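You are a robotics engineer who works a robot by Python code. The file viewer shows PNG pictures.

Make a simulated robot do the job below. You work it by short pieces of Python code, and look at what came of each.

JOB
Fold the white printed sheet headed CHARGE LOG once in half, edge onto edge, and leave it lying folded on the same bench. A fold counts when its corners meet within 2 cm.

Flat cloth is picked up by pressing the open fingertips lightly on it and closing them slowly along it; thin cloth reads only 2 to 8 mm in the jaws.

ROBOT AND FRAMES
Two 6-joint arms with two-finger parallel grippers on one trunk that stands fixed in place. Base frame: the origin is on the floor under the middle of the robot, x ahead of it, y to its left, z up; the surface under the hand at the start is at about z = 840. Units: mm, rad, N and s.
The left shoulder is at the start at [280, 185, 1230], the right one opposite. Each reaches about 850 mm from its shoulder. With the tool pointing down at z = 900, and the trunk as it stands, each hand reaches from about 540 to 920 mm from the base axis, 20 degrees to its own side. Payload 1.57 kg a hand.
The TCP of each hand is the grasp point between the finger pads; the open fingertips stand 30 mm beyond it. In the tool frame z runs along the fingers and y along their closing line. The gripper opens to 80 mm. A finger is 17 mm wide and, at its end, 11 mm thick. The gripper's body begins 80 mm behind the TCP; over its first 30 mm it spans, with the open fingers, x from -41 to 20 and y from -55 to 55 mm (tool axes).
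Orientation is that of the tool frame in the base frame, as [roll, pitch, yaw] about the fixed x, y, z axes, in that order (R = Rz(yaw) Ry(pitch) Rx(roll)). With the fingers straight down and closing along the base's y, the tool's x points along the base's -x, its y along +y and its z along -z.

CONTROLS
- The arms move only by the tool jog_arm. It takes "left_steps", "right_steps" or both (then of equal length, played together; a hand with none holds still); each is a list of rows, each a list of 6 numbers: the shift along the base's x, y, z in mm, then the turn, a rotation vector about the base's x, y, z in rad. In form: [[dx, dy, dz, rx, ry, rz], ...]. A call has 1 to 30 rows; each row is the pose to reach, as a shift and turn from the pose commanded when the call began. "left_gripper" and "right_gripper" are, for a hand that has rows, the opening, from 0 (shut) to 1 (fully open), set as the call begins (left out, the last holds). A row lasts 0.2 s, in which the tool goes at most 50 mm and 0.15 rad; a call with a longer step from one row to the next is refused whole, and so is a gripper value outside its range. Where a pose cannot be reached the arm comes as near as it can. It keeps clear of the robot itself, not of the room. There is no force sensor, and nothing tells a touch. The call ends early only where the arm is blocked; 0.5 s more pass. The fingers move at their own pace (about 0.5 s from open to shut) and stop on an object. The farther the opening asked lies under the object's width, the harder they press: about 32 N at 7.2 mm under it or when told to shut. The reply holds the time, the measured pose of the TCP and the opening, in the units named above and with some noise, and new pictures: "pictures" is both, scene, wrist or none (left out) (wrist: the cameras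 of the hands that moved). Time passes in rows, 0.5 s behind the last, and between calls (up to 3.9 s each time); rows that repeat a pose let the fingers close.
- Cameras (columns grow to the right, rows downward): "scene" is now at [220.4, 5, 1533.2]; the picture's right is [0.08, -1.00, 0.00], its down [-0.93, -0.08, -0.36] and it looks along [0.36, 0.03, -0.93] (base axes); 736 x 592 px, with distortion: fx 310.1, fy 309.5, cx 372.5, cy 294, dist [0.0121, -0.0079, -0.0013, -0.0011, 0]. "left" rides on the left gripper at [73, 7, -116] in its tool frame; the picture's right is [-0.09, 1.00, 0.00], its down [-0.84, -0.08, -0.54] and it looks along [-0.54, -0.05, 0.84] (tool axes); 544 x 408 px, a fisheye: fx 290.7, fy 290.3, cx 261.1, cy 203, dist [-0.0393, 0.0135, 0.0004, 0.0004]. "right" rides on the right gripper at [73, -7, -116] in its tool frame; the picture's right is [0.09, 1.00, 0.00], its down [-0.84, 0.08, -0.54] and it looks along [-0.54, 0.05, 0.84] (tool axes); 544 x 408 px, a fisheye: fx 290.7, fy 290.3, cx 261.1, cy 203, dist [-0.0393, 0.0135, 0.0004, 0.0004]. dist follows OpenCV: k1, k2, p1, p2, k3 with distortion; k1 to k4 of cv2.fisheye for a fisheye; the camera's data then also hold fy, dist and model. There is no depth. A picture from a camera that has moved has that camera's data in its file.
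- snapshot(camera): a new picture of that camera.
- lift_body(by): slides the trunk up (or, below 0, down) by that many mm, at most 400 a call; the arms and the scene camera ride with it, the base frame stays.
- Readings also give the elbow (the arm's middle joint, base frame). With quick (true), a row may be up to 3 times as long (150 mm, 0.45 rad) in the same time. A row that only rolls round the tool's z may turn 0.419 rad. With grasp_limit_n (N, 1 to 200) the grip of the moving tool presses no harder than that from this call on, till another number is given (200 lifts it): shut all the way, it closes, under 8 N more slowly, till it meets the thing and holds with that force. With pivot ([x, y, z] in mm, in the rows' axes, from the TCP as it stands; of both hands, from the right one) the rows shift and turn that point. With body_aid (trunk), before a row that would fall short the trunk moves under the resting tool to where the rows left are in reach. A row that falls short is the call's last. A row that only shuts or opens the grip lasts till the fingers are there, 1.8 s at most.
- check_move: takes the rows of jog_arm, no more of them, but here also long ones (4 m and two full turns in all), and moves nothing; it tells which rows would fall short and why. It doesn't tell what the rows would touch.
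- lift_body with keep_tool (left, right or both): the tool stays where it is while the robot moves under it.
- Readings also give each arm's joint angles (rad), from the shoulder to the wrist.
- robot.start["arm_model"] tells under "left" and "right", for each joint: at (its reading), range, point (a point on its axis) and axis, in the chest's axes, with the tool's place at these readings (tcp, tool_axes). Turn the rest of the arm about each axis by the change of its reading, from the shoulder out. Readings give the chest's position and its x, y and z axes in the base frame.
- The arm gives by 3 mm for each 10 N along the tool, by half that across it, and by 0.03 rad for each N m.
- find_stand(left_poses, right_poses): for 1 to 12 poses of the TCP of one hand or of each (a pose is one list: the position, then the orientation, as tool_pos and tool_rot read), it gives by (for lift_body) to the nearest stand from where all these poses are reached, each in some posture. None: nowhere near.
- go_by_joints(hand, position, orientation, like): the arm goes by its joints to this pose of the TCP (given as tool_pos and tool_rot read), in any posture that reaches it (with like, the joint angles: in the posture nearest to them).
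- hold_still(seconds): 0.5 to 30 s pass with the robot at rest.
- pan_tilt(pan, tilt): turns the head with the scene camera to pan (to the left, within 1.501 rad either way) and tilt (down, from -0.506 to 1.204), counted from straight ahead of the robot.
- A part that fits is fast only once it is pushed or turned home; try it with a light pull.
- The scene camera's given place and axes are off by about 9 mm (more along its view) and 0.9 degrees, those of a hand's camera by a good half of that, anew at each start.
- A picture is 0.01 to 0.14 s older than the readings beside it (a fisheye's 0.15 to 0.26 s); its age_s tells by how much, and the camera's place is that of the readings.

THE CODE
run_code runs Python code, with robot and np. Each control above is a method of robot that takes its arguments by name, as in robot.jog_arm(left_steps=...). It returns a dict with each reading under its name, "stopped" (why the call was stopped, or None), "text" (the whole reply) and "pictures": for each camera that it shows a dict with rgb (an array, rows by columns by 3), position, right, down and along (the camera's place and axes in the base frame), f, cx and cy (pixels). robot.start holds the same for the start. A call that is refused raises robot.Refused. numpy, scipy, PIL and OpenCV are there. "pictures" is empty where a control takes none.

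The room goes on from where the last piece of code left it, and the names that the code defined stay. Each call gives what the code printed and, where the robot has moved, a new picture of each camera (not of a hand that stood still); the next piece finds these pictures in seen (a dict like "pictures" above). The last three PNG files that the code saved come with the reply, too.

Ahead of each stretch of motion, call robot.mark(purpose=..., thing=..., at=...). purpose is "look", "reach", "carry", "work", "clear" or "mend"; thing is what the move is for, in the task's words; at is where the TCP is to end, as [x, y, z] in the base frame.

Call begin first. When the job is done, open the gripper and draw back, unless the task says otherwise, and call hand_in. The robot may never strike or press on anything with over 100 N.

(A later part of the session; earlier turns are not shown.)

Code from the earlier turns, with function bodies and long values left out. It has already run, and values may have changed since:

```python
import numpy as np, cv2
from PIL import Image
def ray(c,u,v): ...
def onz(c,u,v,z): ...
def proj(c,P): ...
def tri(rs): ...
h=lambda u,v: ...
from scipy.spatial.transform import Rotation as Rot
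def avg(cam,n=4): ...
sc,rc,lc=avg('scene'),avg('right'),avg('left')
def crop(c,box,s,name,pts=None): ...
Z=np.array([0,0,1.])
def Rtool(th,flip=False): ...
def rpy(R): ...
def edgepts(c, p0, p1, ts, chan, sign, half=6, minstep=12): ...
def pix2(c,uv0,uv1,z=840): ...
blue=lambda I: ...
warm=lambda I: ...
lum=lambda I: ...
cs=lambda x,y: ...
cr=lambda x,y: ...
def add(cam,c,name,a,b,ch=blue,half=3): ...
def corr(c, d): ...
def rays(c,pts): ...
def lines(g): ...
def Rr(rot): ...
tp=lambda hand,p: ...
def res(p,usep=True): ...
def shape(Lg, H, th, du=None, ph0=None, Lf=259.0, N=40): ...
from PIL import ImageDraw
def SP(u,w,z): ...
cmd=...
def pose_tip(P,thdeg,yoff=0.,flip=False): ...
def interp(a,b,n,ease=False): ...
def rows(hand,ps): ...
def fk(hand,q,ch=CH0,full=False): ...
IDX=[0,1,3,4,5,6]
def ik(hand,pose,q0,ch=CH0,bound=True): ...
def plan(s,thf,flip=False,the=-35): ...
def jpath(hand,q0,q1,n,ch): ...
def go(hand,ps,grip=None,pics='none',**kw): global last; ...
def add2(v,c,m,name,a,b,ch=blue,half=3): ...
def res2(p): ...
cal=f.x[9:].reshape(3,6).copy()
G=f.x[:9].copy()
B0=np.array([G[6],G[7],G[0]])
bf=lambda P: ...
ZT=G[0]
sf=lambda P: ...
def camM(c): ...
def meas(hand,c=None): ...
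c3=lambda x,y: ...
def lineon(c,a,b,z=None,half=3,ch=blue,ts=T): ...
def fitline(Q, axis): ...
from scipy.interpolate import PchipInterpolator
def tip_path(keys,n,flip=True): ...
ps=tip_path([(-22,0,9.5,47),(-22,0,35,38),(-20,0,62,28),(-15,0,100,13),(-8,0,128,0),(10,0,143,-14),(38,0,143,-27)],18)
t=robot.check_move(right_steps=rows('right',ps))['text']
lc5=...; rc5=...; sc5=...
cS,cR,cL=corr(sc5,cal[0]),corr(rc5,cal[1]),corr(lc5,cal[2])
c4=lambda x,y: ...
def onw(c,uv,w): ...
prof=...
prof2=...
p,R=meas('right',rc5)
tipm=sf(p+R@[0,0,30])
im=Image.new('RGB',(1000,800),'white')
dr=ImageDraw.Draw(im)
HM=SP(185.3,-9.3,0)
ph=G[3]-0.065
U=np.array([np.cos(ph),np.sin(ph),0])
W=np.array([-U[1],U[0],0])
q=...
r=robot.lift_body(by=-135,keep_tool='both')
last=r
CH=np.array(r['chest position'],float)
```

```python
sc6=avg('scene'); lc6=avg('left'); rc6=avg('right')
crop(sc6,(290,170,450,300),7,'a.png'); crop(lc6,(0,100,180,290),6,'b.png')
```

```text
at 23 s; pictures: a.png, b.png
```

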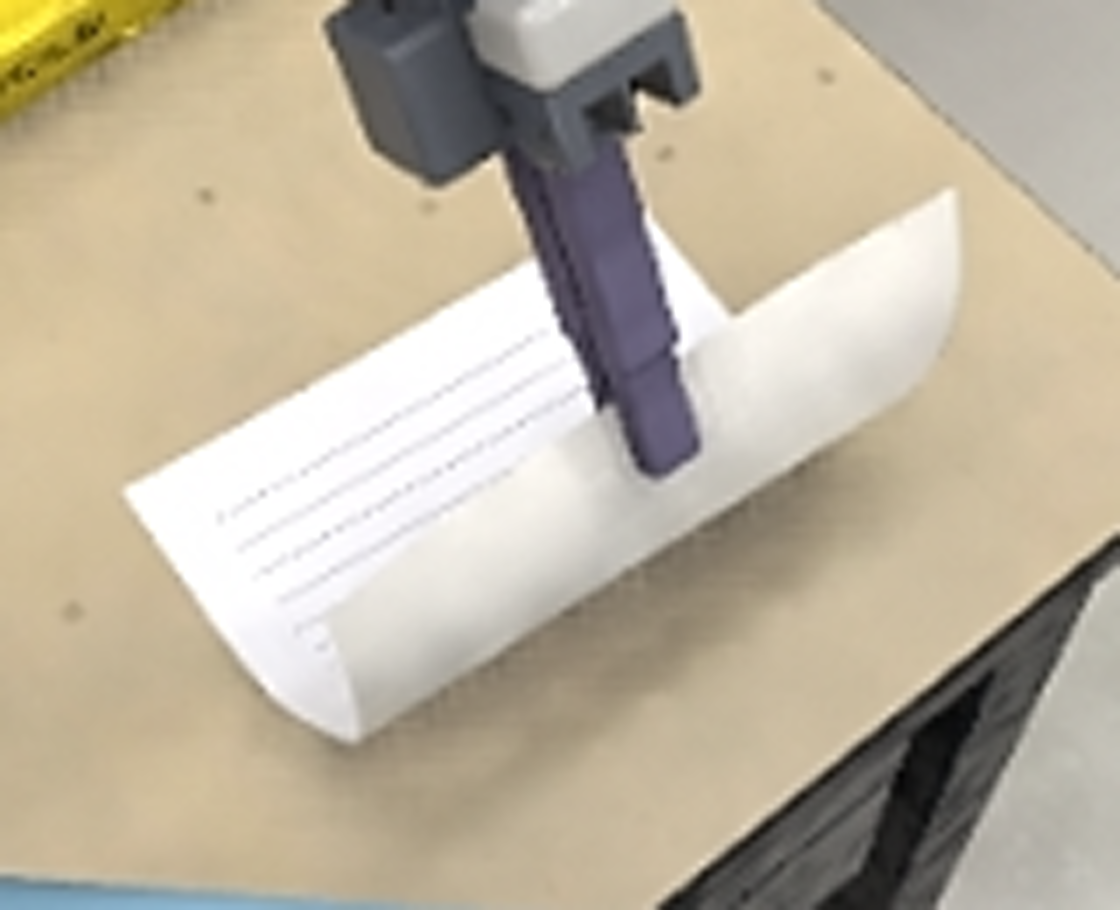

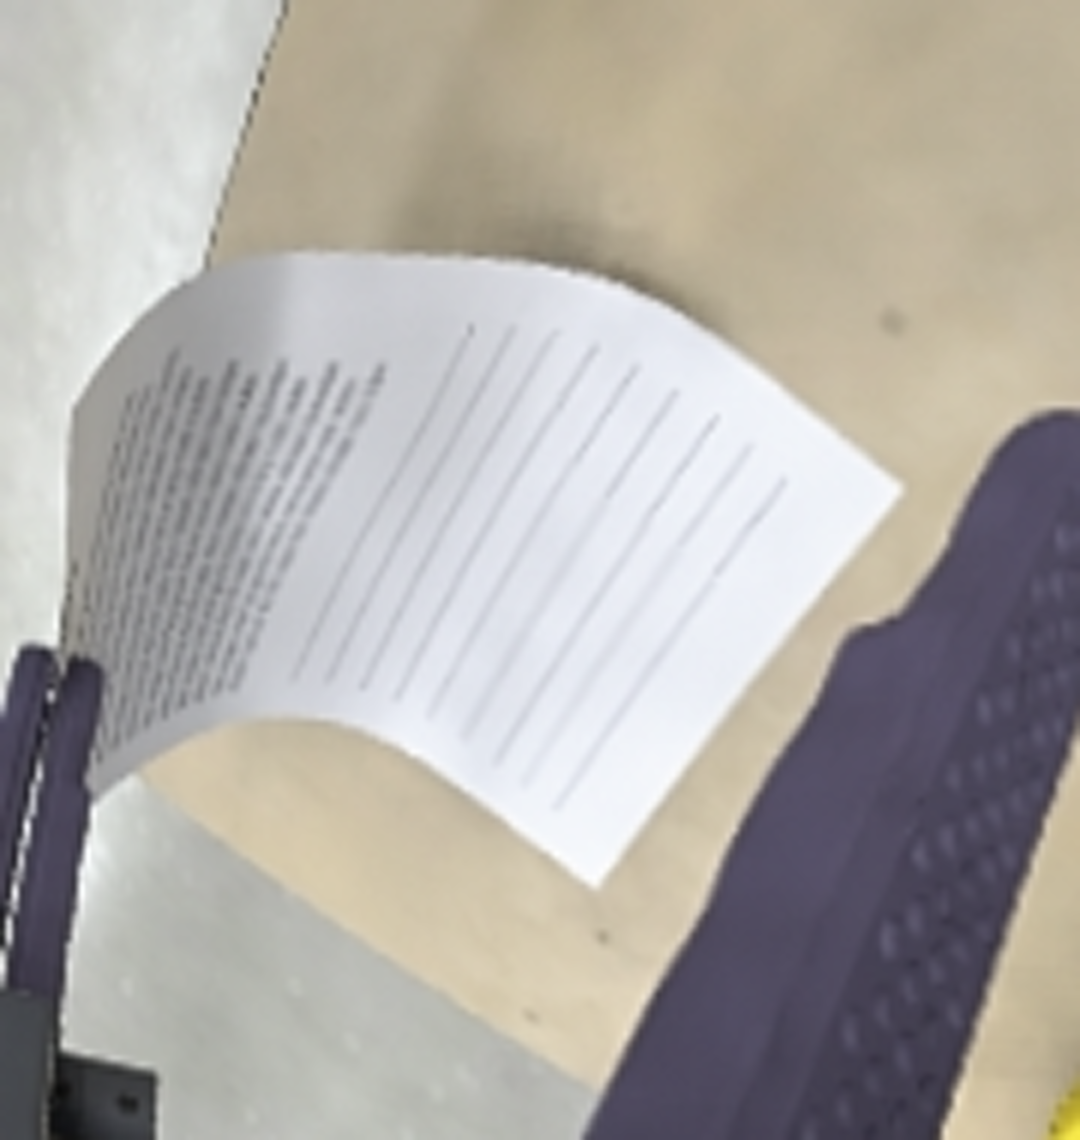

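```python
cS,cR,cL=corr(sc6,cal[0]),corr(rc6,cal[1]),corr(lc6,cal[2])
def cx(box,s): return lambda x,y:((x+.5)/s-.5+box[0],(y+.5)/s-.5+box[1])
a_=cx((290,170),7); b_=cx((0,100),6)
print('C',sf(onz(cL,*b_(903,488),ZT)),sf(onz(cS,*a_(122,491),ZT)),'D',sf(onz(cL,*b_(596,888),ZT)))
p,R=meas('right',rc6); print('tips',sf(p+R@[0,0,30]))
Bt,e=tri([ray(cS,*a_(325,620)),ray(cL,*b_(74,408))]); print('B',sf(Bt),e,'tool',R.T@(Bt-p))
o,d=ray(cS,*a_(953,187)); 
ts=np.linspace(300,700,4001); Pn=o+ts[:,None]*d; dist=np.linalg.norm(Pn-Bt,axis=1); i=np.where(np.diff(np.sign(dist-215.9)))[0]
for k in i: print('A',sf(Pn[k]),'tool',R.T@(Pn[k]-p))
for i in range(2):
    c=robot.snapshot(camera='left')['pictures']['left']; print(fitline(lineon(corr(c,cal[2]),b_(903,488),b_(596,888)),0))
```

```text
C [  7.92 104.17  -0.  ] [ 10.12 106.8    0.  ] D [   5.32 -112.4     0.  ]
tips [-145.55    2.07  144.14]
B [-151.27  106.17  164.89] [0.1, 0.1] tool [-104.3     8.26   11.21]
A [-225.6    -0.79  337.13] tool [  -2.93  159.   -105.54]
A [-135.03 -109.04  160.75] tool [111.52   4.87  13.53]
(array([0.01, 7.04]), np.float64(0.10197831552519157))
(array([0.01, 7.05]), np.float64(0.0924513593287987))
at 23 s; pictures: none, as the robot has not moved
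```

```python
HM=SP(7.0,-4.0,0); ph=ph-0.01; U=np.array([np.cos(ph),np.sin(ph),0]); W=np.array([-U[1],U[0],0])
Hs=[175,160,145,130,115,100,85,70,55]
for Lg in (50,70):
    print('Lg',Lg,Hs); ph1=None
    for H,th,du in [(60,35,None),(130,5,None),(144,-27,150)]: ph1,_=shape(Lg,H,np.radians(th),du,ph1,257.5)
    for du in (130,110,90,70,50,30):
        ph1,_=shape(Lg,130,np.radians(-32),du,ph1,257.5); row=[]
        for H in Hs:
            _,(x,z,fx,Nn,kap)=shape(Lg,H,np.radians(-32),du,ph1,257.5); row.append(fx/Nn)
        print(du,np.array(row))
```

```text
Lg 50 [175, 160, 145, 130, 115, 100, 85, 70, 55]
130 [-0.68 -0.17  0.04  0.15  0.2   0.22  0.21  0.18  0.12]
110 [-0.07  0.1   0.18  0.22  0.23  0.22  0.19  0.15  0.08]
90 [0.15 0.21 0.23 0.24 0.23 0.21 0.17 0.12 0.06]
70 [0.25 0.26 0.26 0.25 0.23 0.19 0.16 0.11 0.05]
50 [0.29 0.28 0.27 0.25 0.22 0.18 0.14 0.1  0.04]
30 [0.32 0.3  0.27 0.24 0.21 0.18 0.14 0.09 0.04]
Lg 70 [175, 160, 145, 130, 115, 100, 85, 70, 55]
130 [-0.59 -0.16  0.12  0.25  0.3   0.31  0.28  0.21  0.12]
110 [0.   0.18 0.27 0.31 0.31 0.28 0.23 0.16 0.07]
90 [0.24 0.3  0.32 0.31 0.29 0.25 0.19 0.12 0.04]
70 [0.33 0.34 0.33 0.3  0.26 0.22 0.16 0.09 0.01]
50 [ 0.37  0.35  0.32  0.28  0.24  0.19  0.13  0.07 -0.01]
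30 [ 0.38  0.35  0.31  0.27  0.22  0.17  0.11  0.05 -0.02]
at 23 s; pictures: none, as the robot has not moved
```

```python
def path_from(hand,keys,n,flip=True):
    # keys: tip poses (u,w,z,th); starts from the commanded pose, blending its yaw difference out
    p,R=cmd[hand]; t0=sf(p+R@[0,0,30]); th0=np.degrees(np.arctan2(R[:,2]@U,-R[2,2]))
    ps=tip_path([tuple(t0)+(th0,)]+list(keys),n,flip)
    dv=Rot.from_matrix(R@Rtool(np.radians(th0),flip).T).as_rotvec(); out=[]
    for i,(q,Q) in enumerate(ps):
        t=min(1,(i+1)/(n*.7)); Q2=Rot.from_rotvec(dv*(1-t)).as_matrix()@Q; out.append((q+Q@[0,0,30]-Q2@[0,0,30],Q2))
    return out
ps=path_from('right',[(-120,2,138,-33),(-88,0,122,-36),(-58,0,97,-36),(-36,0,65,-35)],12)
t=robot.check_move(right_steps=rows('right',ps))['text']; print(t)
if 'every row' in t:
    robot.mark(purpose="work",thing="fold the CHARGE LOG sheet: head edge over onto the far edge",at=[float(x) for x in ps[-1][0]])
    r=go('right',ps)
    rc7=avg('right'); lc7=avg('left'); sc7=avg('scene')
    crop(rc7,(0,0,544,408),2,'a.png'); crop(lc7,(20,100,220,300),5,'b.png'); crop(sc7,(280,160,440,300),7,'c.png')
```

```text
every row is in reach
stopped None t 25.7 pos [648.4  91.  930.8] err [-0.67 -0.59  0.34] roterr [-1.07  1.35  0.22] open 1.5 q [-0.65  1.33  0.    0.82 -0.01  1.59 -1.59]
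at 27 s; pictures: scene, right, a.png, b.png, c.png
```

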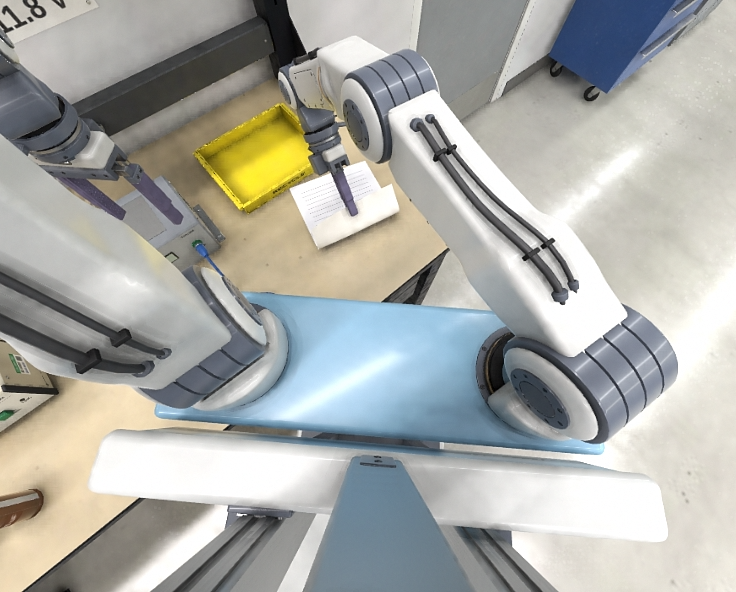

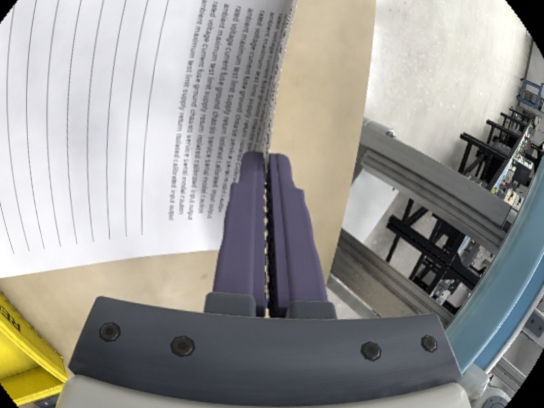

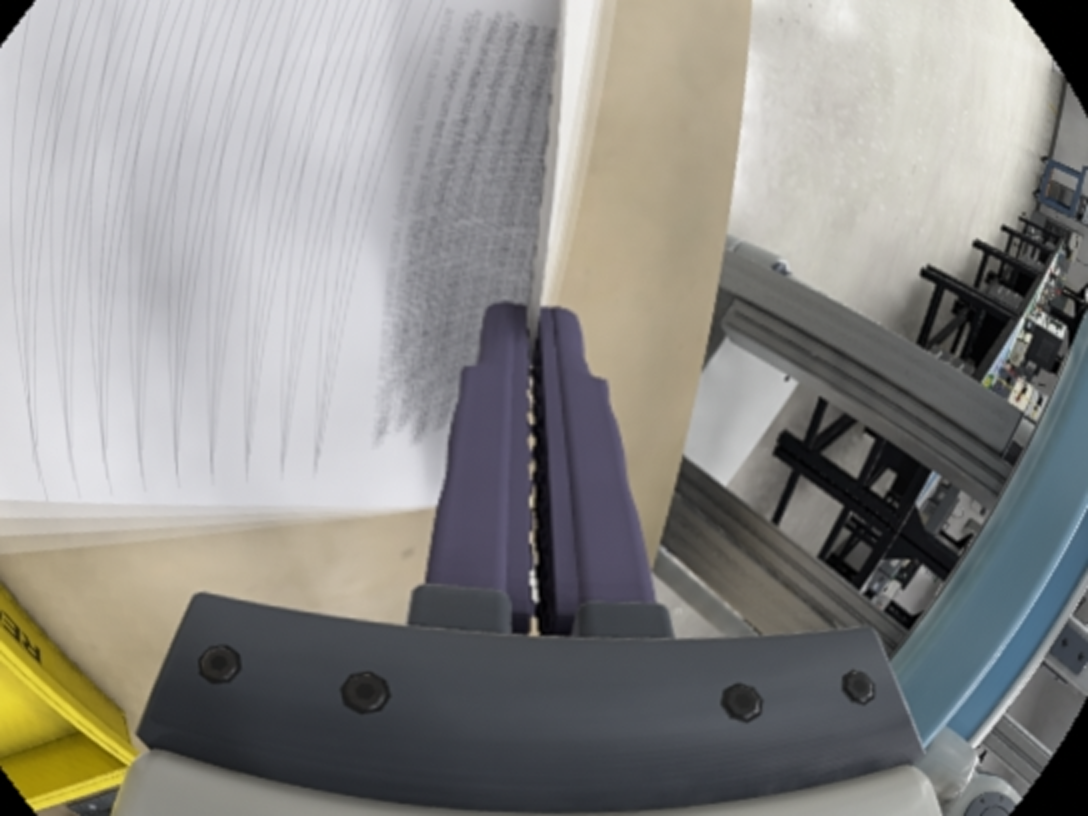

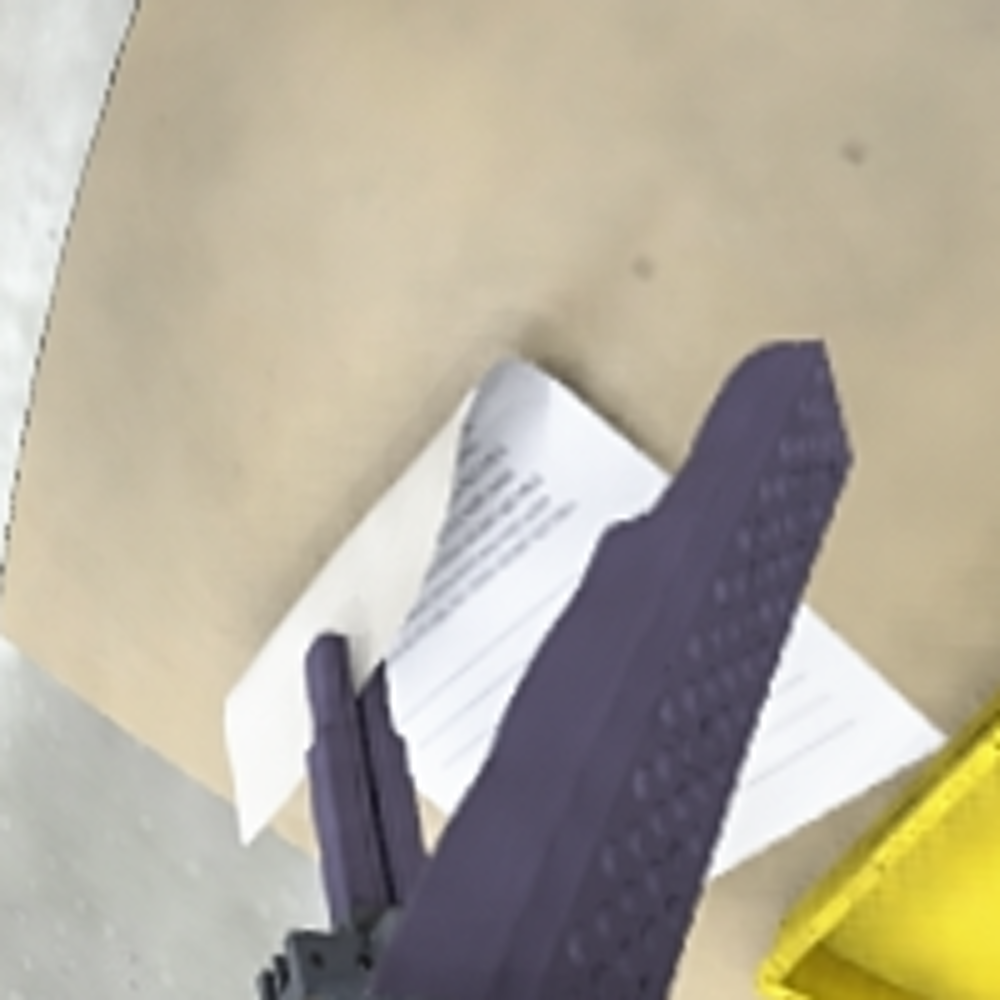

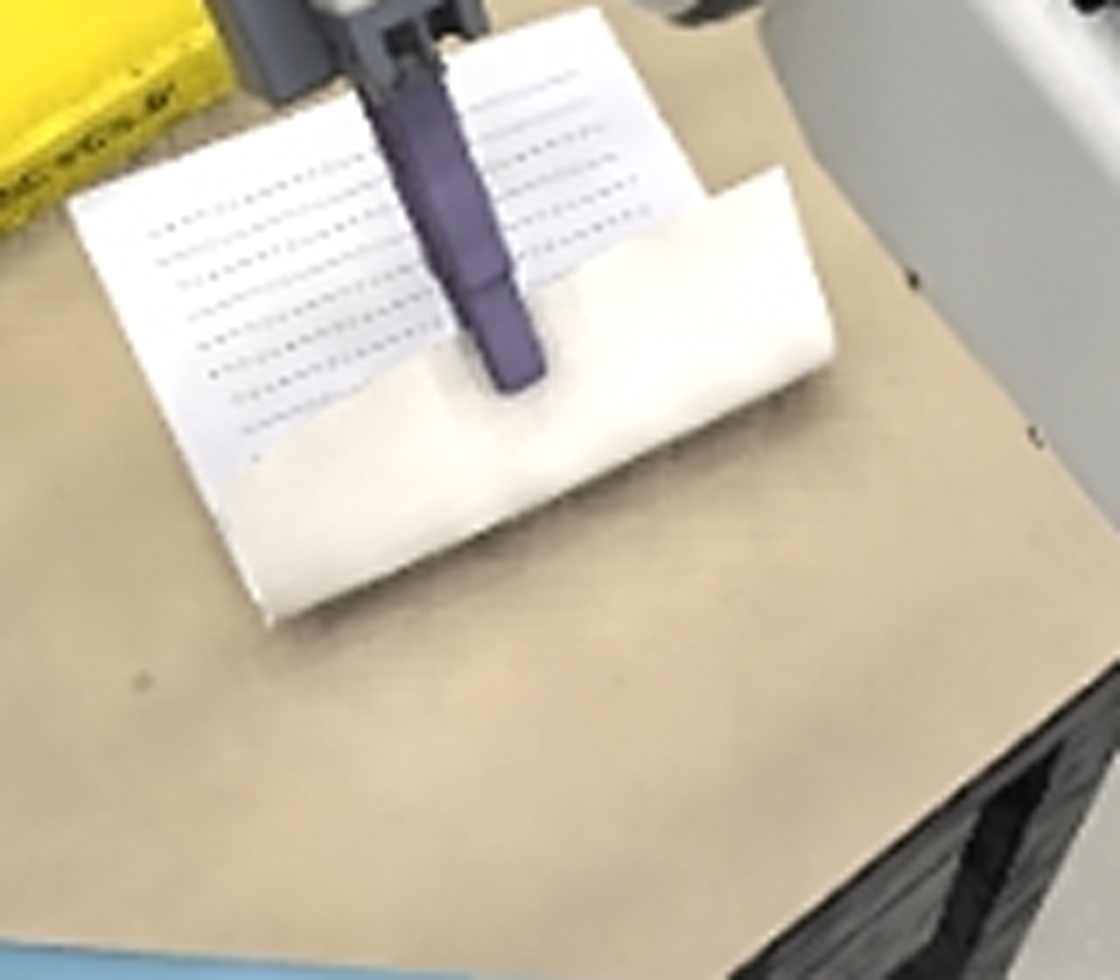

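```python
rc8=avg('right',2); lc8=avg('left',2); sc8=avg('scene',2)
crop(rc8,(0,0,544,408),2,'a.png'); crop(lc8,(20,100,260,320),5,'b.png'); crop(sc8,(180,90,440,300),5,'c.png')
print(np.abs(sc8['rgb'].astype(float)-sc6['rgb'])[140:215,190:260].mean())
```

```text
4.518095238095238
at 27 s; pictures: a.png, b.png, c.png
```

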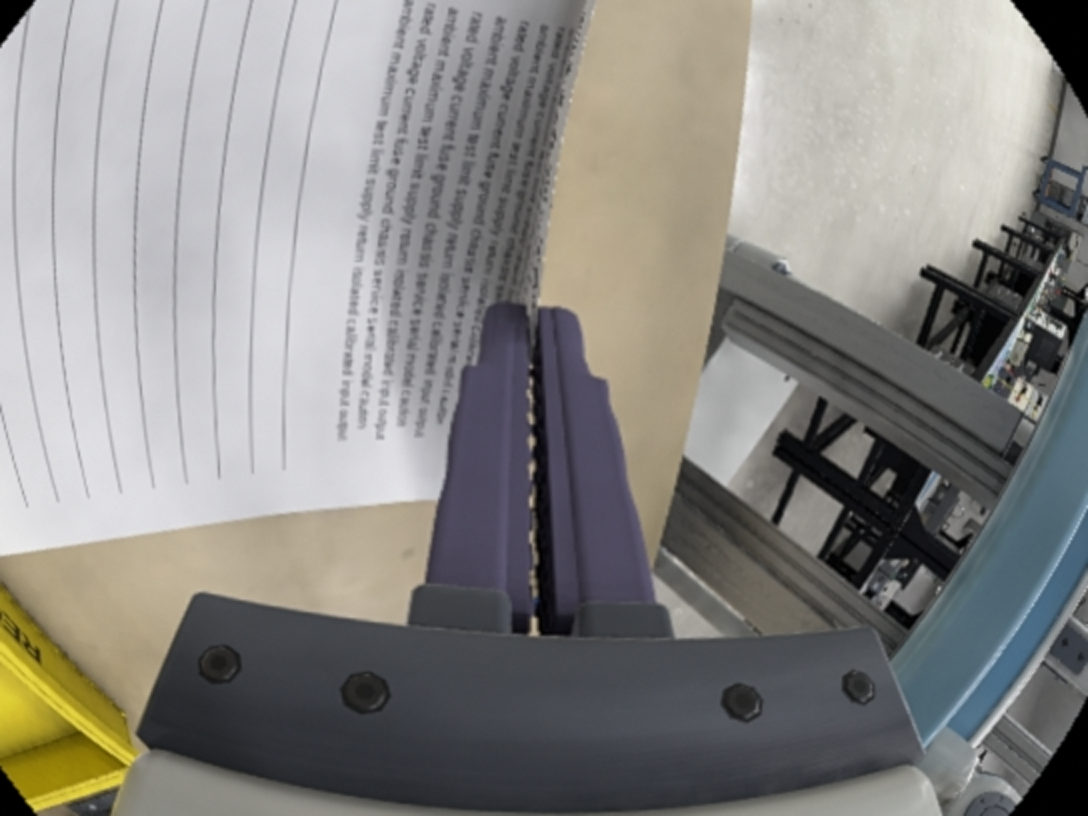

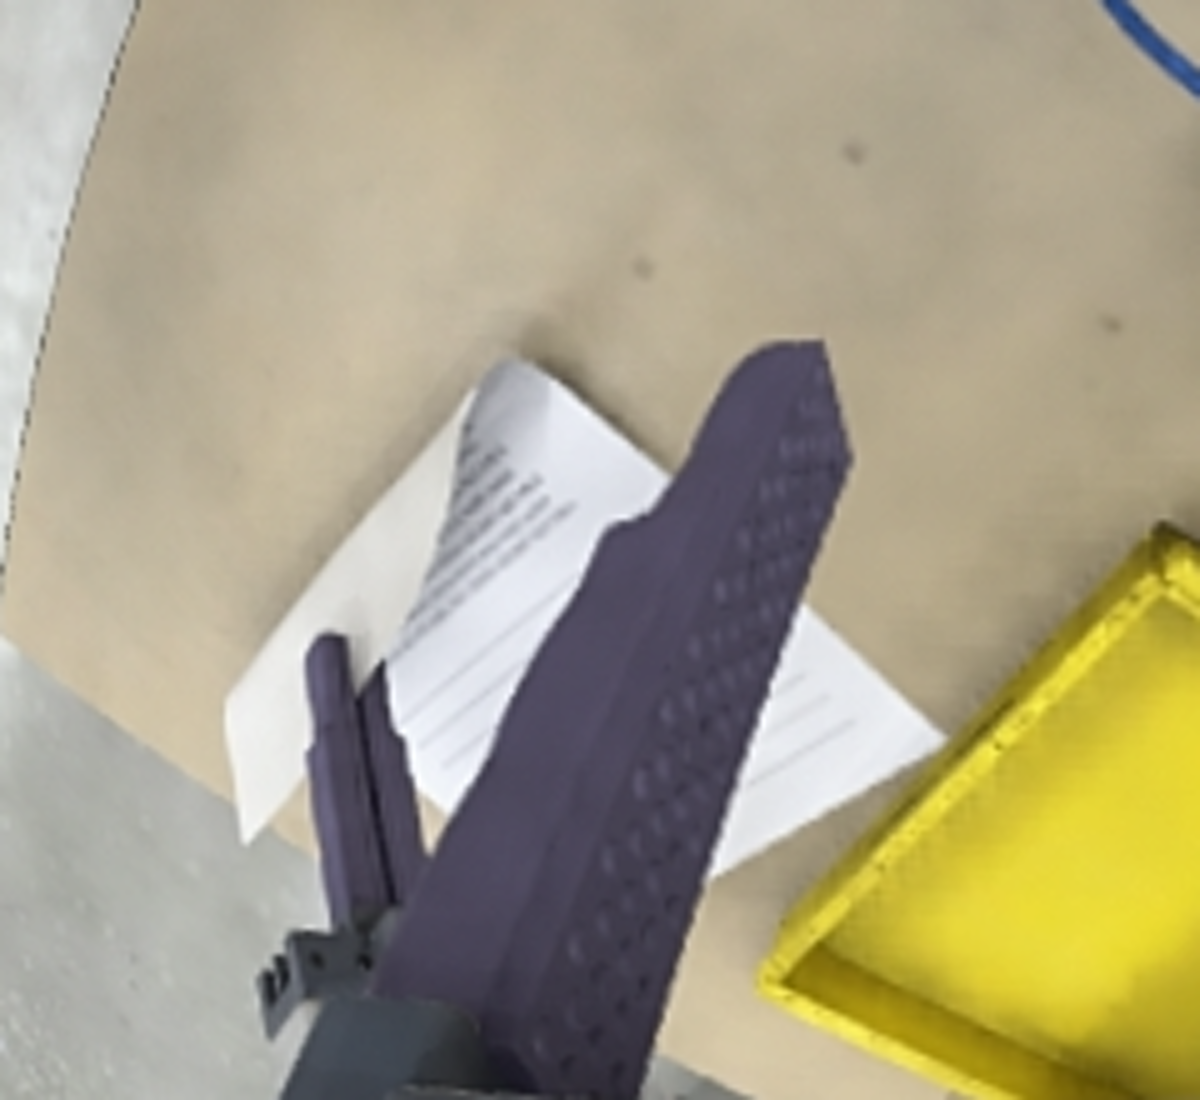

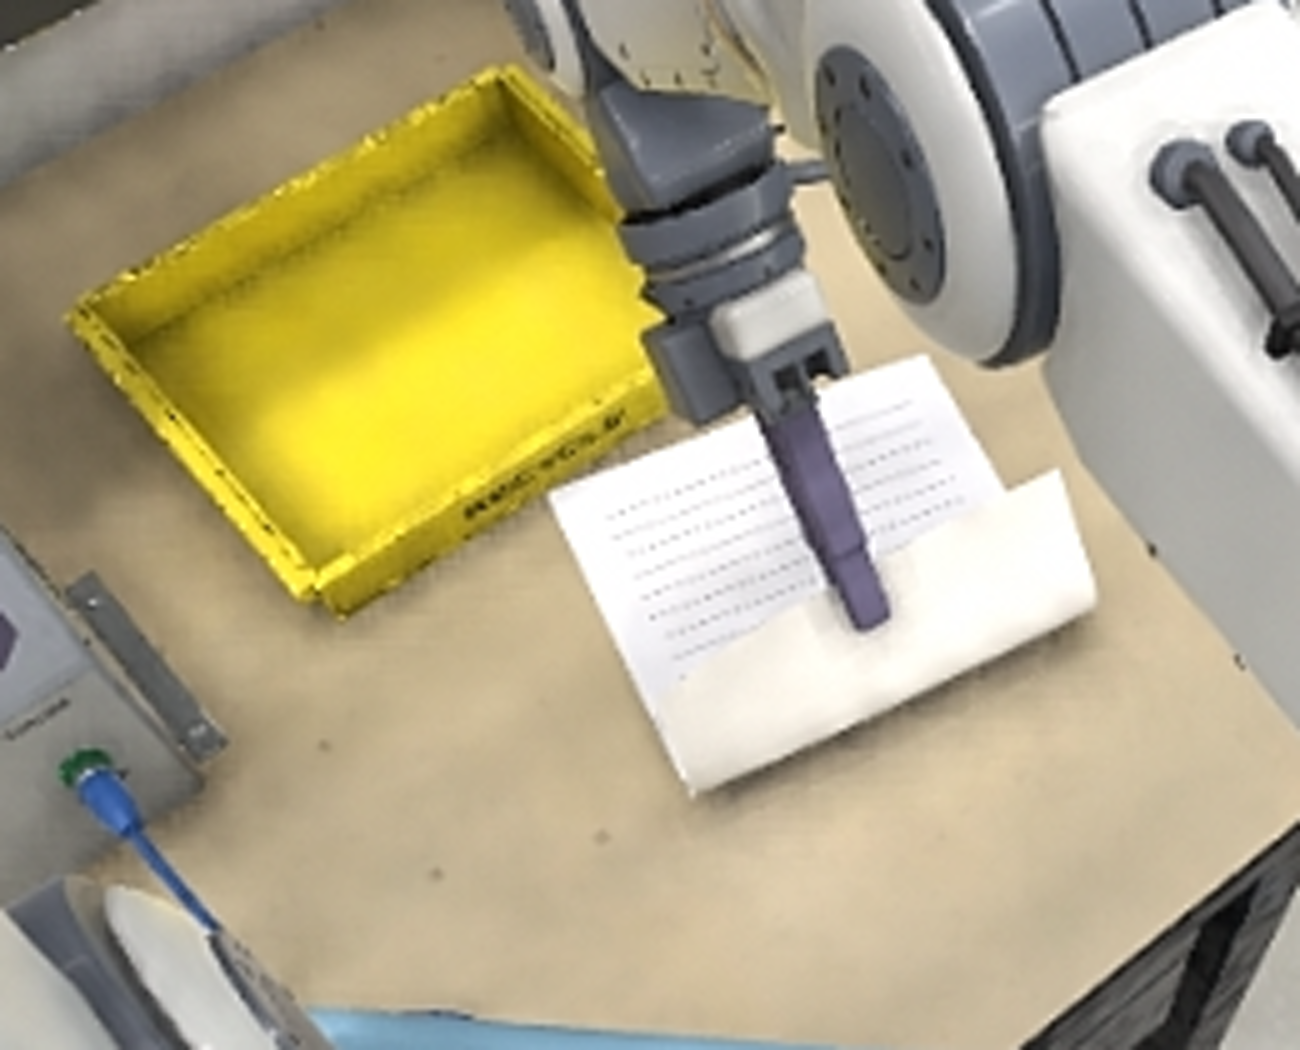

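```python
cS,cR,cL=corr(sc8,cal[0]),corr(rc8,cal[1]),corr(lc8,cal[2])
a_=cx((180,90),5); b_=cx((20,100),5)
print('HM',HM,'ph',ph)
print('C',sf(onz(cS,*a_(549,492),ZT)),sf(onz(cL,*b_(948,738),ZT)),'D',sf(onz(cS,*a_(924,354),ZT)))
with np.printoptions(precision=3):
  print('left edge L',fitline(lineon(cL,b_(805,603),b_(945,735)),1),'S',fitline(lineon(cS,a_(549,492),a_(630,660)),1),'R',fitline(lineon(cR,h(10,553),h(300,512)),1))
  print('far S',fitline(lineon(cS,a_(549,492),a_(745,420)),0))
# tray
print('tray rim near-left',sf(tri([ray(cS,*a_(312,590)),ray(cL,*b_(1165,555))])[0]),'foot',sf(onz(cS,*a_(340,618),ZT)),sf(onz(cS,*a_(665,420),ZT)))
c0=corr(sc,cal[0]); l0=corr(lc,cal[2])
print('tray rim near-right',sf(tri([ray(c0,*h(663,318)),ray(l0,*h(345,594))])[0]))
print('tester top corner',tri([ray(c0,*h(412,443)),ray(l0,*h(560,362))]),sf(tri([ray(c0,*h(412,443)),ray(l0,*h(560,362))])[0]),'foot',sf(onz(cS,*a_(205,785),ZT)),sf(onz(cS,*a_(228,742),ZT)))
print('cable',[sf(onz(l0,*h(*p),ZT)).round() for p in [(258,70),(285,145),(320,174),(430,148),(500,215)]])
print('bench corner',sf(B0))
print('top B',sf(tri([ray(cS,*a_(668,690)),ray(cL,*b_(452,515))])[0]),'top A',sf(tri([ray(cS,*a_(1058,468)),ray(cL,*b_(245,845))])[0]))
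```

```text
HM [663.79 103.27 840.89] ph 0.6705723920923283
C [158.55  72.19   0.  ] [157.84  73.23   0.  ] D [ 126.16 -138.09    0.  ]
left edge L (array([-0.152, 96.708]), np.float64(0.1090852893482761)) S (array([-0.152, 98.216]), np.float64(0.11417777545750704)) R (array([-0.175, 99.525]), np.float64(0.35080314045870875))
far S (array([  0.15 , 148.591]), np.float64(0.19895931924908453))
tray rim near-left [143.44 200.28  30.25] foot [148.97 195.38   0.  ] [165.21  -0.69   0.  ]
tray rim near-right [176.37 -65.56  30.27]
tester top corner (array([570.41, 391.32, 945.12]), [8.1, 8.1]) [105.84 283.71 104.23] foot [ 99.77 290.48   0.  ] [115.17 271.45   0.  ]
cable [array([-166.,  269.,    0.]), array([-113.,  241.,    0.]), array([-79., 241.,   0.]), array([-33., 306.,   0.]), array([ 33., 305.,  -0.])]
bench corner [-194.02 -238.91    0.  ]
top B [-30.83  95.92  83.98] top A [ -30.74 -108.3    86.98]
at 27 s; pictures: none, as the robot has not moved
```

```python
def pose_left(u,w,z,al,yaw=0.):
    a=np.radians(al); zt=-np.sin(a)*W-np.cos(a)*Z; xt=-np.cos(a)*W+np.sin(a)*Z
    R=Rot.from_rotvec(Z*yaw).as_matrix()@np.stack([xt,np.cross(zt,xt),zt],1)
    return (SP(u,w,z)-R@np.array([-8.5,0,30]),R)
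ql=np.array(last['left_joint angles'])
hov=pose_left(109.3,71.0,14,35,-.151)
tot=[]
q=ql.copy()
raw=interp(cmd['left'],hov,24,False)
def easeposes(a,b,n,lift=0.,k=.5):
    rv=Rot.from_matrix(b[1]@a[1].T).as_rotvec(); out=[]
    for i in range(1,n+1):
        t=i/n; s=(1-k)*t+k*t*t*(3-2*t)
        out.append((a[0]+(b[0]-a[0])*s+Z*lift*np.sin(np.pi*s**1.6),Rot.from_rotvec(rv*min(1,s*1.04)).as_matrix()@a[1]))
    return out
ps=easeposes(cmd['left'],hov,21,30,.4)
for p in ps:
    q,e=ik('left',p,q,CH); pts=fk('left',q,CH,True)[2]
    print(q[IDX],round(e,1),'tip',sf(p[0]+p[1]@[0,0,30]).round(),'cam',sf(p[0]+p[1]@[73,7,-116]).round(),'wr',sf(pts[5]).round(),'elb',sf(pts[3]).round())
Rs=[cmd['left'][1]]+[R for p,R in ps]; print(max(Rot.from_matrix(b@a.T).magnitude() for a,b in zip(Rs,Rs[1:])))
rest=[pose_left(109.3,71,-2,35,-.151),pose_left(25,84,-2,40,-.075),pose_left(-58,97,-2,45,0),pose_left(-58,130,40,45,0),pose_left(-55,45,40,35,0),pose_left(-55,45,0,35,0)]
for p in rest:
    q,e=ik('left',p,q,CH); pts=fk('left',q,CH,True)[2]; print(q[IDX],round(e,1),'wr',sf(pts[5]).round(),'elb',sf(pts[3]).round())
print([sf(x).round() for x in fk('right',np.array(last['right_joint angles']),CH,True)[2]])
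print(robot.check_move(left_steps=rows('left',ps+rest))['text'])
```

```text
[ 0.74  0.1   2.33  0.01  0.73 -0.68] 0.0 tip [ 28. 320. 234.] cam [-25. 368. 381.] wr [ 33. 322. 489.] elb [-183.  307.  687.]
[ 0.72  0.14  2.32  0.03  0.74 -0.6 ] 0.0 tip [ 30. 310. 227.] cam [-23. 357. 375.] wr [ 42. 316. 482.] elb [-170.  306.  684.]
[ 0.69  0.18  2.3   0.05  0.74 -0.51] 0.0 tip [ 33. 300. 219.] cam [-19. 343. 368.] wr [ 51. 310. 473.] elb [-157.  305.  681.]
[ 0.67  0.22  2.27  0.09  0.75 -0.42] 0.0 tip [ 36. 288. 211.] cam [-16. 329. 361.] wr [ 61. 303. 464.] elb [-142.  303.  676.]
[ 0.65  0.27  2.25  0.13  0.75 -0.33] 0.0 tip [ 39. 276. 203.] cam [-11. 313. 354.] wr [ 71. 297. 455.] elb [-128.  301.  671.]
[ 0.64  0.32  2.22  0.17  0.76 -0.24] 0.0 tip [ 43. 263. 195.] cam [ -6. 297. 347.] wr [ 81. 291. 445.] elb [-114.  298.  665.]
[ 0.62  0.37  2.19  0.22  0.77 -0.16] 0.0 tip [ 46. 248. 186.] cam [ -0. 280. 340.] wr [ 91. 285. 435.] elb [-100.  295.  658.]
[ 0.61  0.41  2.16  0.28  0.77 -0.07] 0.0 tip [ 50. 234. 178.] cam [  7. 262. 332.] wr [100. 280. 424.] elb [-86. 292. 650.]
[0.59 0.46 2.14 0.34 0.77 0.01] 0.0 tip [ 55. 219. 169.] cam [ 14. 245. 325.] wr [108. 275. 412.] elb [-73. 289. 643.]
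[0.58 0.5  2.11 0.41 0.77 0.09] 0.0 tip [ 59. 204. 160.] cam [ 22. 227. 317.] wr [115. 270. 400.] elb [-61. 286. 634.]
[0.57 0.55 2.09 0.48 0.76 0.16] 0.0 tip [ 64. 188. 150.] cam [ 30. 210. 308.] wr [121. 265. 387.] elb [-49. 282. 625.]
[0.56 0.59 2.07 0.56 0.75 0.22] 0.0 tip [ 69. 173. 140.] cam [ 39. 194. 299.] wr [125. 260. 372.] elb [-38. 279. 616.]
[0.55 0.64 2.06 0.65 0.73 0.27] 0.0 tip [ 74. 158. 128.] cam [ 48. 178. 288.] wr [129. 255. 357.] elb [-27. 275. 606.]
[0.53 0.69 2.05 0.74 0.71 0.31] 0.0 tip [ 79. 143. 115.] cam [ 57. 163. 276.] wr [131. 250. 341.] elb [-16. 270. 595.]
[0.52 0.74 2.03 0.84 0.69 0.34] 0.0 tip [ 84. 129. 102.] cam [ 66. 149. 263.] wr [132. 245. 324.] elb [ -6. 266. 583.]
[0.51 0.79 2.02 0.95 0.67 0.36] 0.0 tip [ 89. 116.  88.] cam [ 74. 136. 249.] wr [132. 240. 306.] elb [  4. 261. 570.]
[0.49 0.84 2.01 1.06 0.66 0.37] 0.0 tip [ 93. 103.  73.] cam [ 82. 125. 234.] wr [131. 234. 288.] elb [ 14. 255. 557.]
[0.48 0.89 1.99 1.17 0.64 0.37] 0.0 tip [98. 92. 58.] cam [ 90. 114. 220.] wr [130. 228. 271.] elb [ 22. 249. 543.]
[0.46 0.94 1.97 1.27 0.63 0.36] 0.0 tip [102.  81.  44.] cam [ 97. 105. 205.] wr [128. 223. 254.] elb [ 29. 243. 530.]
[0.45 0.98 1.95 1.35 0.63 0.36] 0.0 tip [106.  72.  31.] cam [102.  97. 192.] wr [128. 216. 239.] elb [ 35. 238. 517.]
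[0.43 1.02 1.92 1.37 0.62 0.35] 0.0 tip [108.  64.  19.] cam [105.  89. 180.] wr [130. 209. 228.] elb [ 39. 231. 506.]
0.12734621564383145
[0.43 1.06 1.9  1.4  0.62 0.31] 0.0 wr [130. 209. 212.] elb [ 45. 230. 492.]
[ 0.46  1.06  2.24  1.89  0.73 -0.24] 0.0 wr [ 37. 241. 199.] elb [ 47. 239. 492.]
[ 0.51  1.2   2.5   2.16  1.   -0.67] 0.0 wr [-58. 271. 184.] elb [ 65. 251. 450.]
[ 0.69  1.05  2.57  1.95  0.88 -0.61] 7.4 wr [-48. 306. 221.] elb [ 52. 308. 497.]
[ 0.13  0.89  2.54  2.38  0.8  -0.35] 0.0 wr [-55. 184. 254.] elb [-13. 159. 543.]
[ 0.13  1.04  2.47  2.44  0.86 -0.43] 0.0 wr [-55. 184. 214.] elb [  8. 146. 498.]
[array([-480.,   13.,  264.]), array([-480.,   13.,  364.]), array([-384.,   11.,  387.]), array([-152.,    6.,  406.]), array([-55.,   4., 384.]), array([110.,   0., 274.]), array([ 70.,   0., 216.])]
left hand would fall short: row 25, 26 (row 25: joint 3 at its end (1 is at the shoulder); short by 23.0 mm and 0.0 rad; another posture of the arm reaches the last pose; with body_aid the robot looks for a place from which the rows are in reach)
at 27 s; pictures: scene
```

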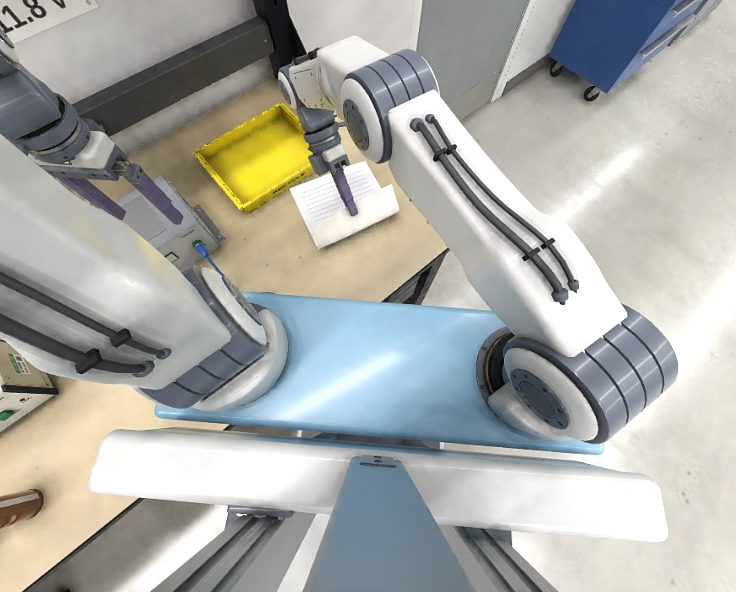

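```python
hov=pose_left(109.3+5,71.0-.8,14,35,-.151)
ps=easeposes(cmd['left'],hov,20,30,.4)
robot.mark(purpose="mend",thing="hold the slid lower half of the CHARGE LOG sheet",at=[float(x) for x in hov[0]])
r=go('left',ps,grip=0.25)
lc9=avg('left'); sc9=avg('scene')
p,R=meas('left',lc9); print('contact edge',sf(p+R@[-8.5,0,30]),sf(np.array(r['left_tool_pos'])+Rr(r['left_tool_rot'])@[-8.5,0,30]))
crop(lc9,(0,0,544,408),2,'a.png'); crop(sc9,(220,130,420,280),6,'b.png')
```

```text
stopped None t 31.3 pos [702.4 239.3 884.4] err [-2.23  1.11  0.06] roterr [-1.69 -1.35 -2.54] open 20.2 q [0.43 1.02 0.   1.9  1.35 0.63 0.37]
contact edge [115.36  73.72  13.7 ] [113.21  72.4   14.08]
at 31 s; pictures: scene, left, a.png, b.png
```

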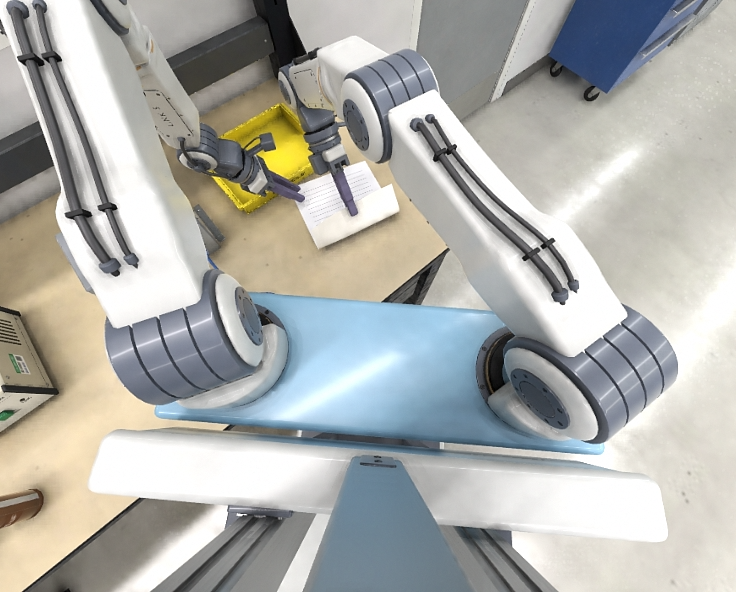

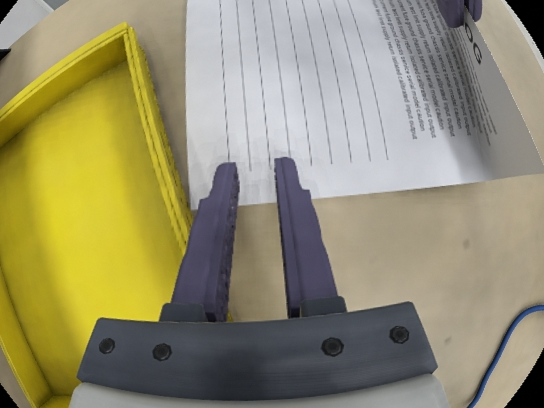

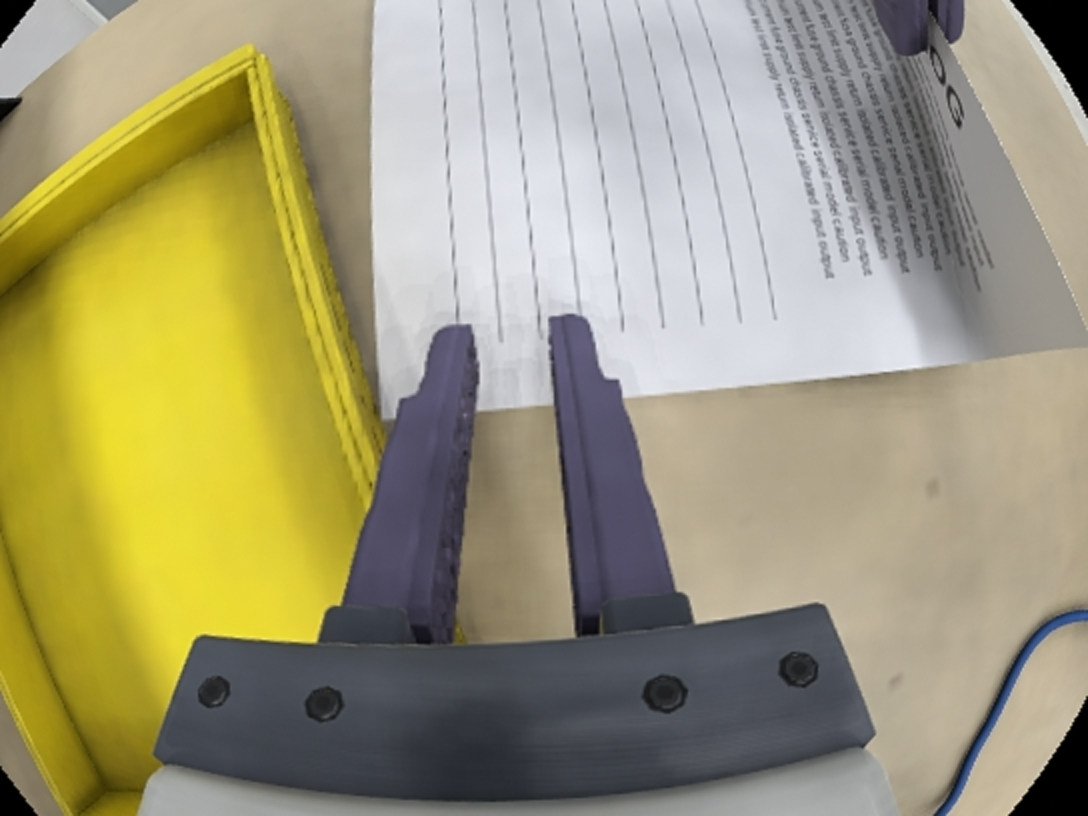

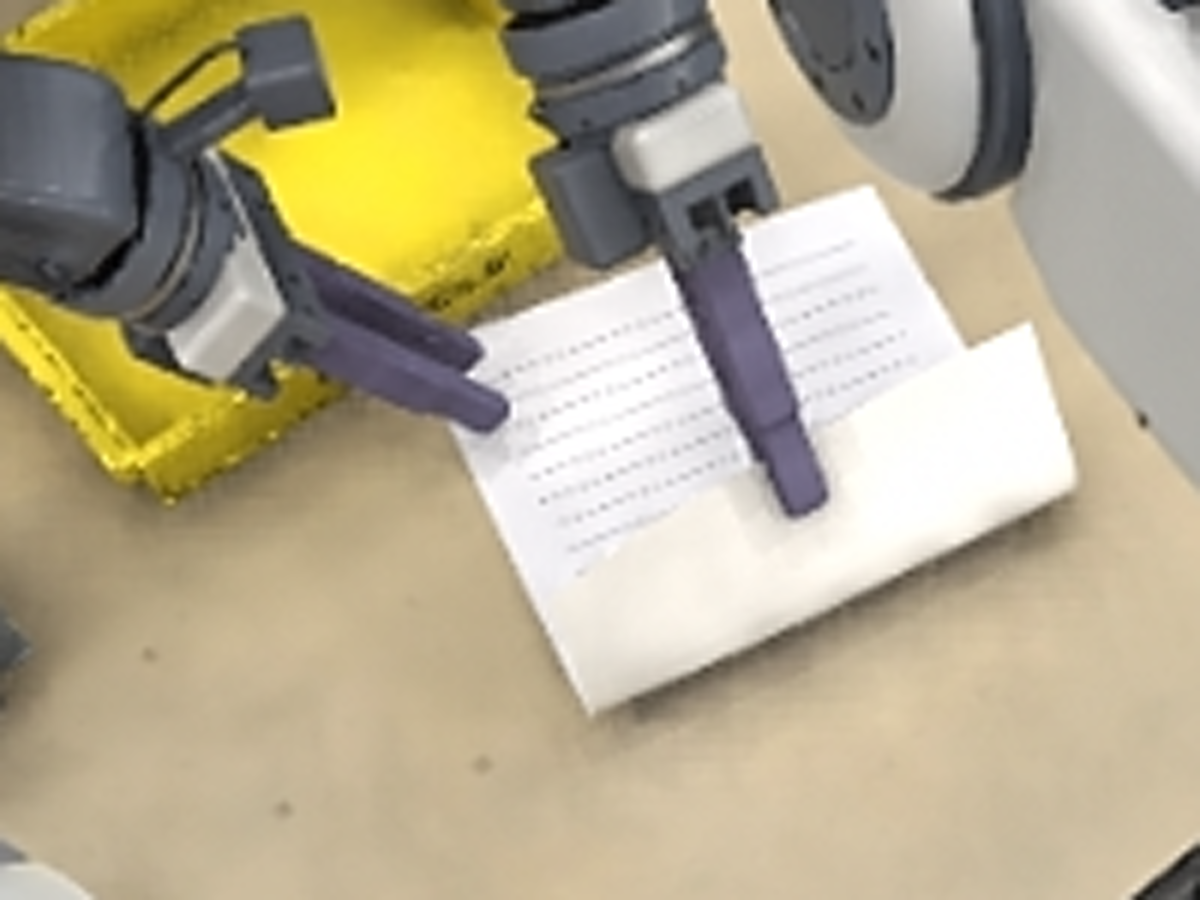

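```python
cL=corr(lc9,cal[2])
with np.printoptions(precision=3):
  print('left edge',fitline(lineon(cL,h(630,397),h(860,374)),1),'far',fitline(lineon(cL,h(381,400),h(373,20)),0))
ps=[pose_left(114.3-.3*t,70.2-3.2*t,z,35,-.151) for t,z in((.5,7),(.9,1.5),(1,-1.2),(1,-2.2))]
robot.mark(purpose="mend",thing="hold the slid lower half of the CHARGE LOG sheet",at=[float(x) for x in ps[-1][0]])
r=go('left',ps)
lc10=avg('left',2)
p,R=meas('left',lc10); print('contact edge',sf(p+R@[-8.5,0,30]),sf(np.array(r['left_tool_pos'])+Rr(r['left_tool_rot'])@[-8.5,0,30]))
crop(lc10,(150,100,400,280),4,'a.png')
```

```text
left edge (array([ -0.147, 100.031]), np.float64(0.10371187027774187)) far (array([  0.146, 150.28 ]), np.float64(0.1506849340203113))
stopped None t 32.6 pos [704.8 237.  871.2] err [-1.59  1.5   3.06] roterr [-3.82 -3.67 -2.86] open 20.2 q [0.43 1.07 0.   1.88 1.38 0.63 0.34]
contact edge [113.81  71.33  -0.16] [113.68  69.01   0.91]
at 33 s; pictures: scene, left, a.png
```

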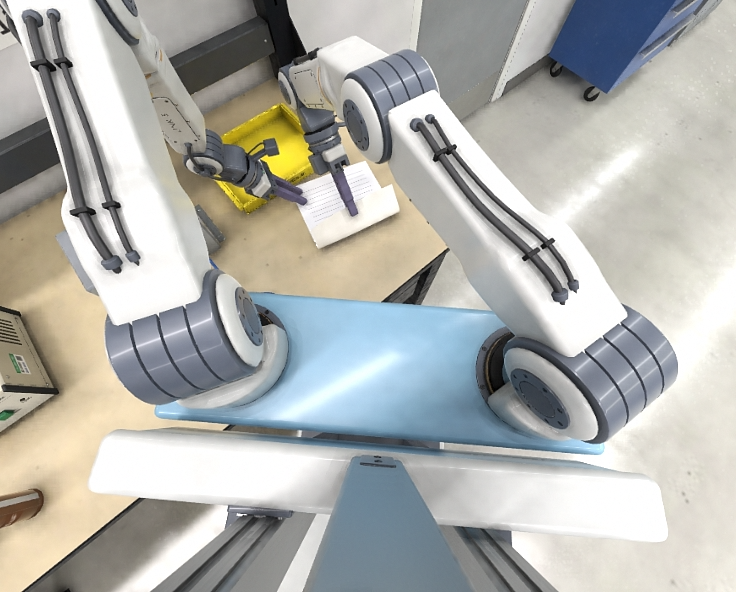

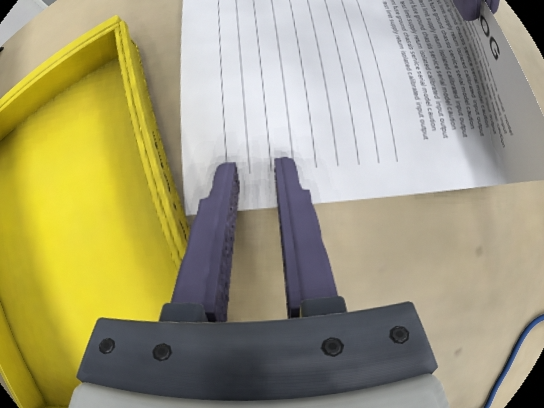

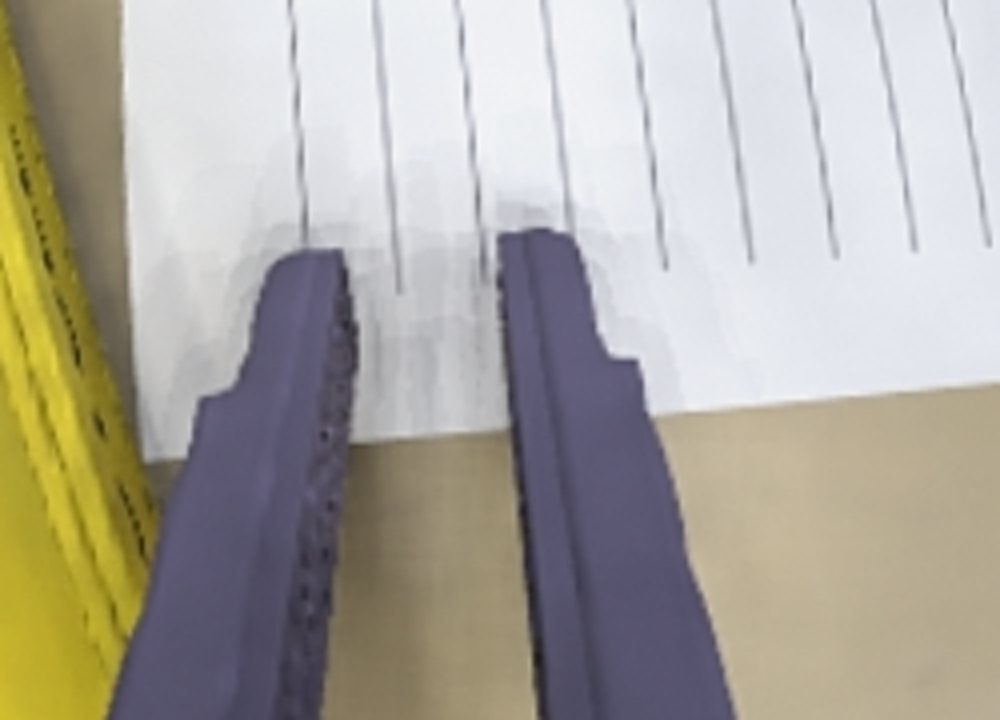

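```python
n=16; ps=[]
for i in range(1,n+1):
    t=i/n; s=.4*t+.6*t*t*(3-2*t)
    ps.append(pose_left(114+(-53-114)*s,67+(92-67)*s,-2.2+min(1,t*5)*.8,35+7*s,-.151+.147*s))
t=robot.check_move(left_steps=rows('left',ps))['text']; print(t)
if 'every row' in t:
    robot.mark(purpose="work",thing="fold the CHARGE LOG sheet: far edge under the head edge",at=[float(x) for x in ps[-1][0]])
    r=go('left',ps)
    lc11=avg('left',2); sc11=avg('scene',2); rc11=avg('right',2)
    p,R=meas('left',lc11); print('contact edge',sf(p+R@[-8.5,0,30]),sf(np.array(r['left_tool_pos'])+Rr(r['left_tool_rot'])@[-8.5,0,30]))
    crop(lc11,(0,0,544,408),2,'a.png'); crop(rc11,(0,0,544,408),2,'b.png'); crop(sc11,(260,160,440,310),7,'c.png')
```

```text
every row is in reach
stopped None t 36.2 pos [556.3 154.9 868.8] err [-0.29  1.67  1.33] roterr [-3.49 -5.2   4.96] open 19.9 q [ 0.45  1.15  0.    2.5   2.21  0.96 -0.62]
contact edge [-50.37  95.06   0.24] [-52.07  93.33   0.01]
at 36 s; pictures: scene, left, a.png, b.png, c.png
```

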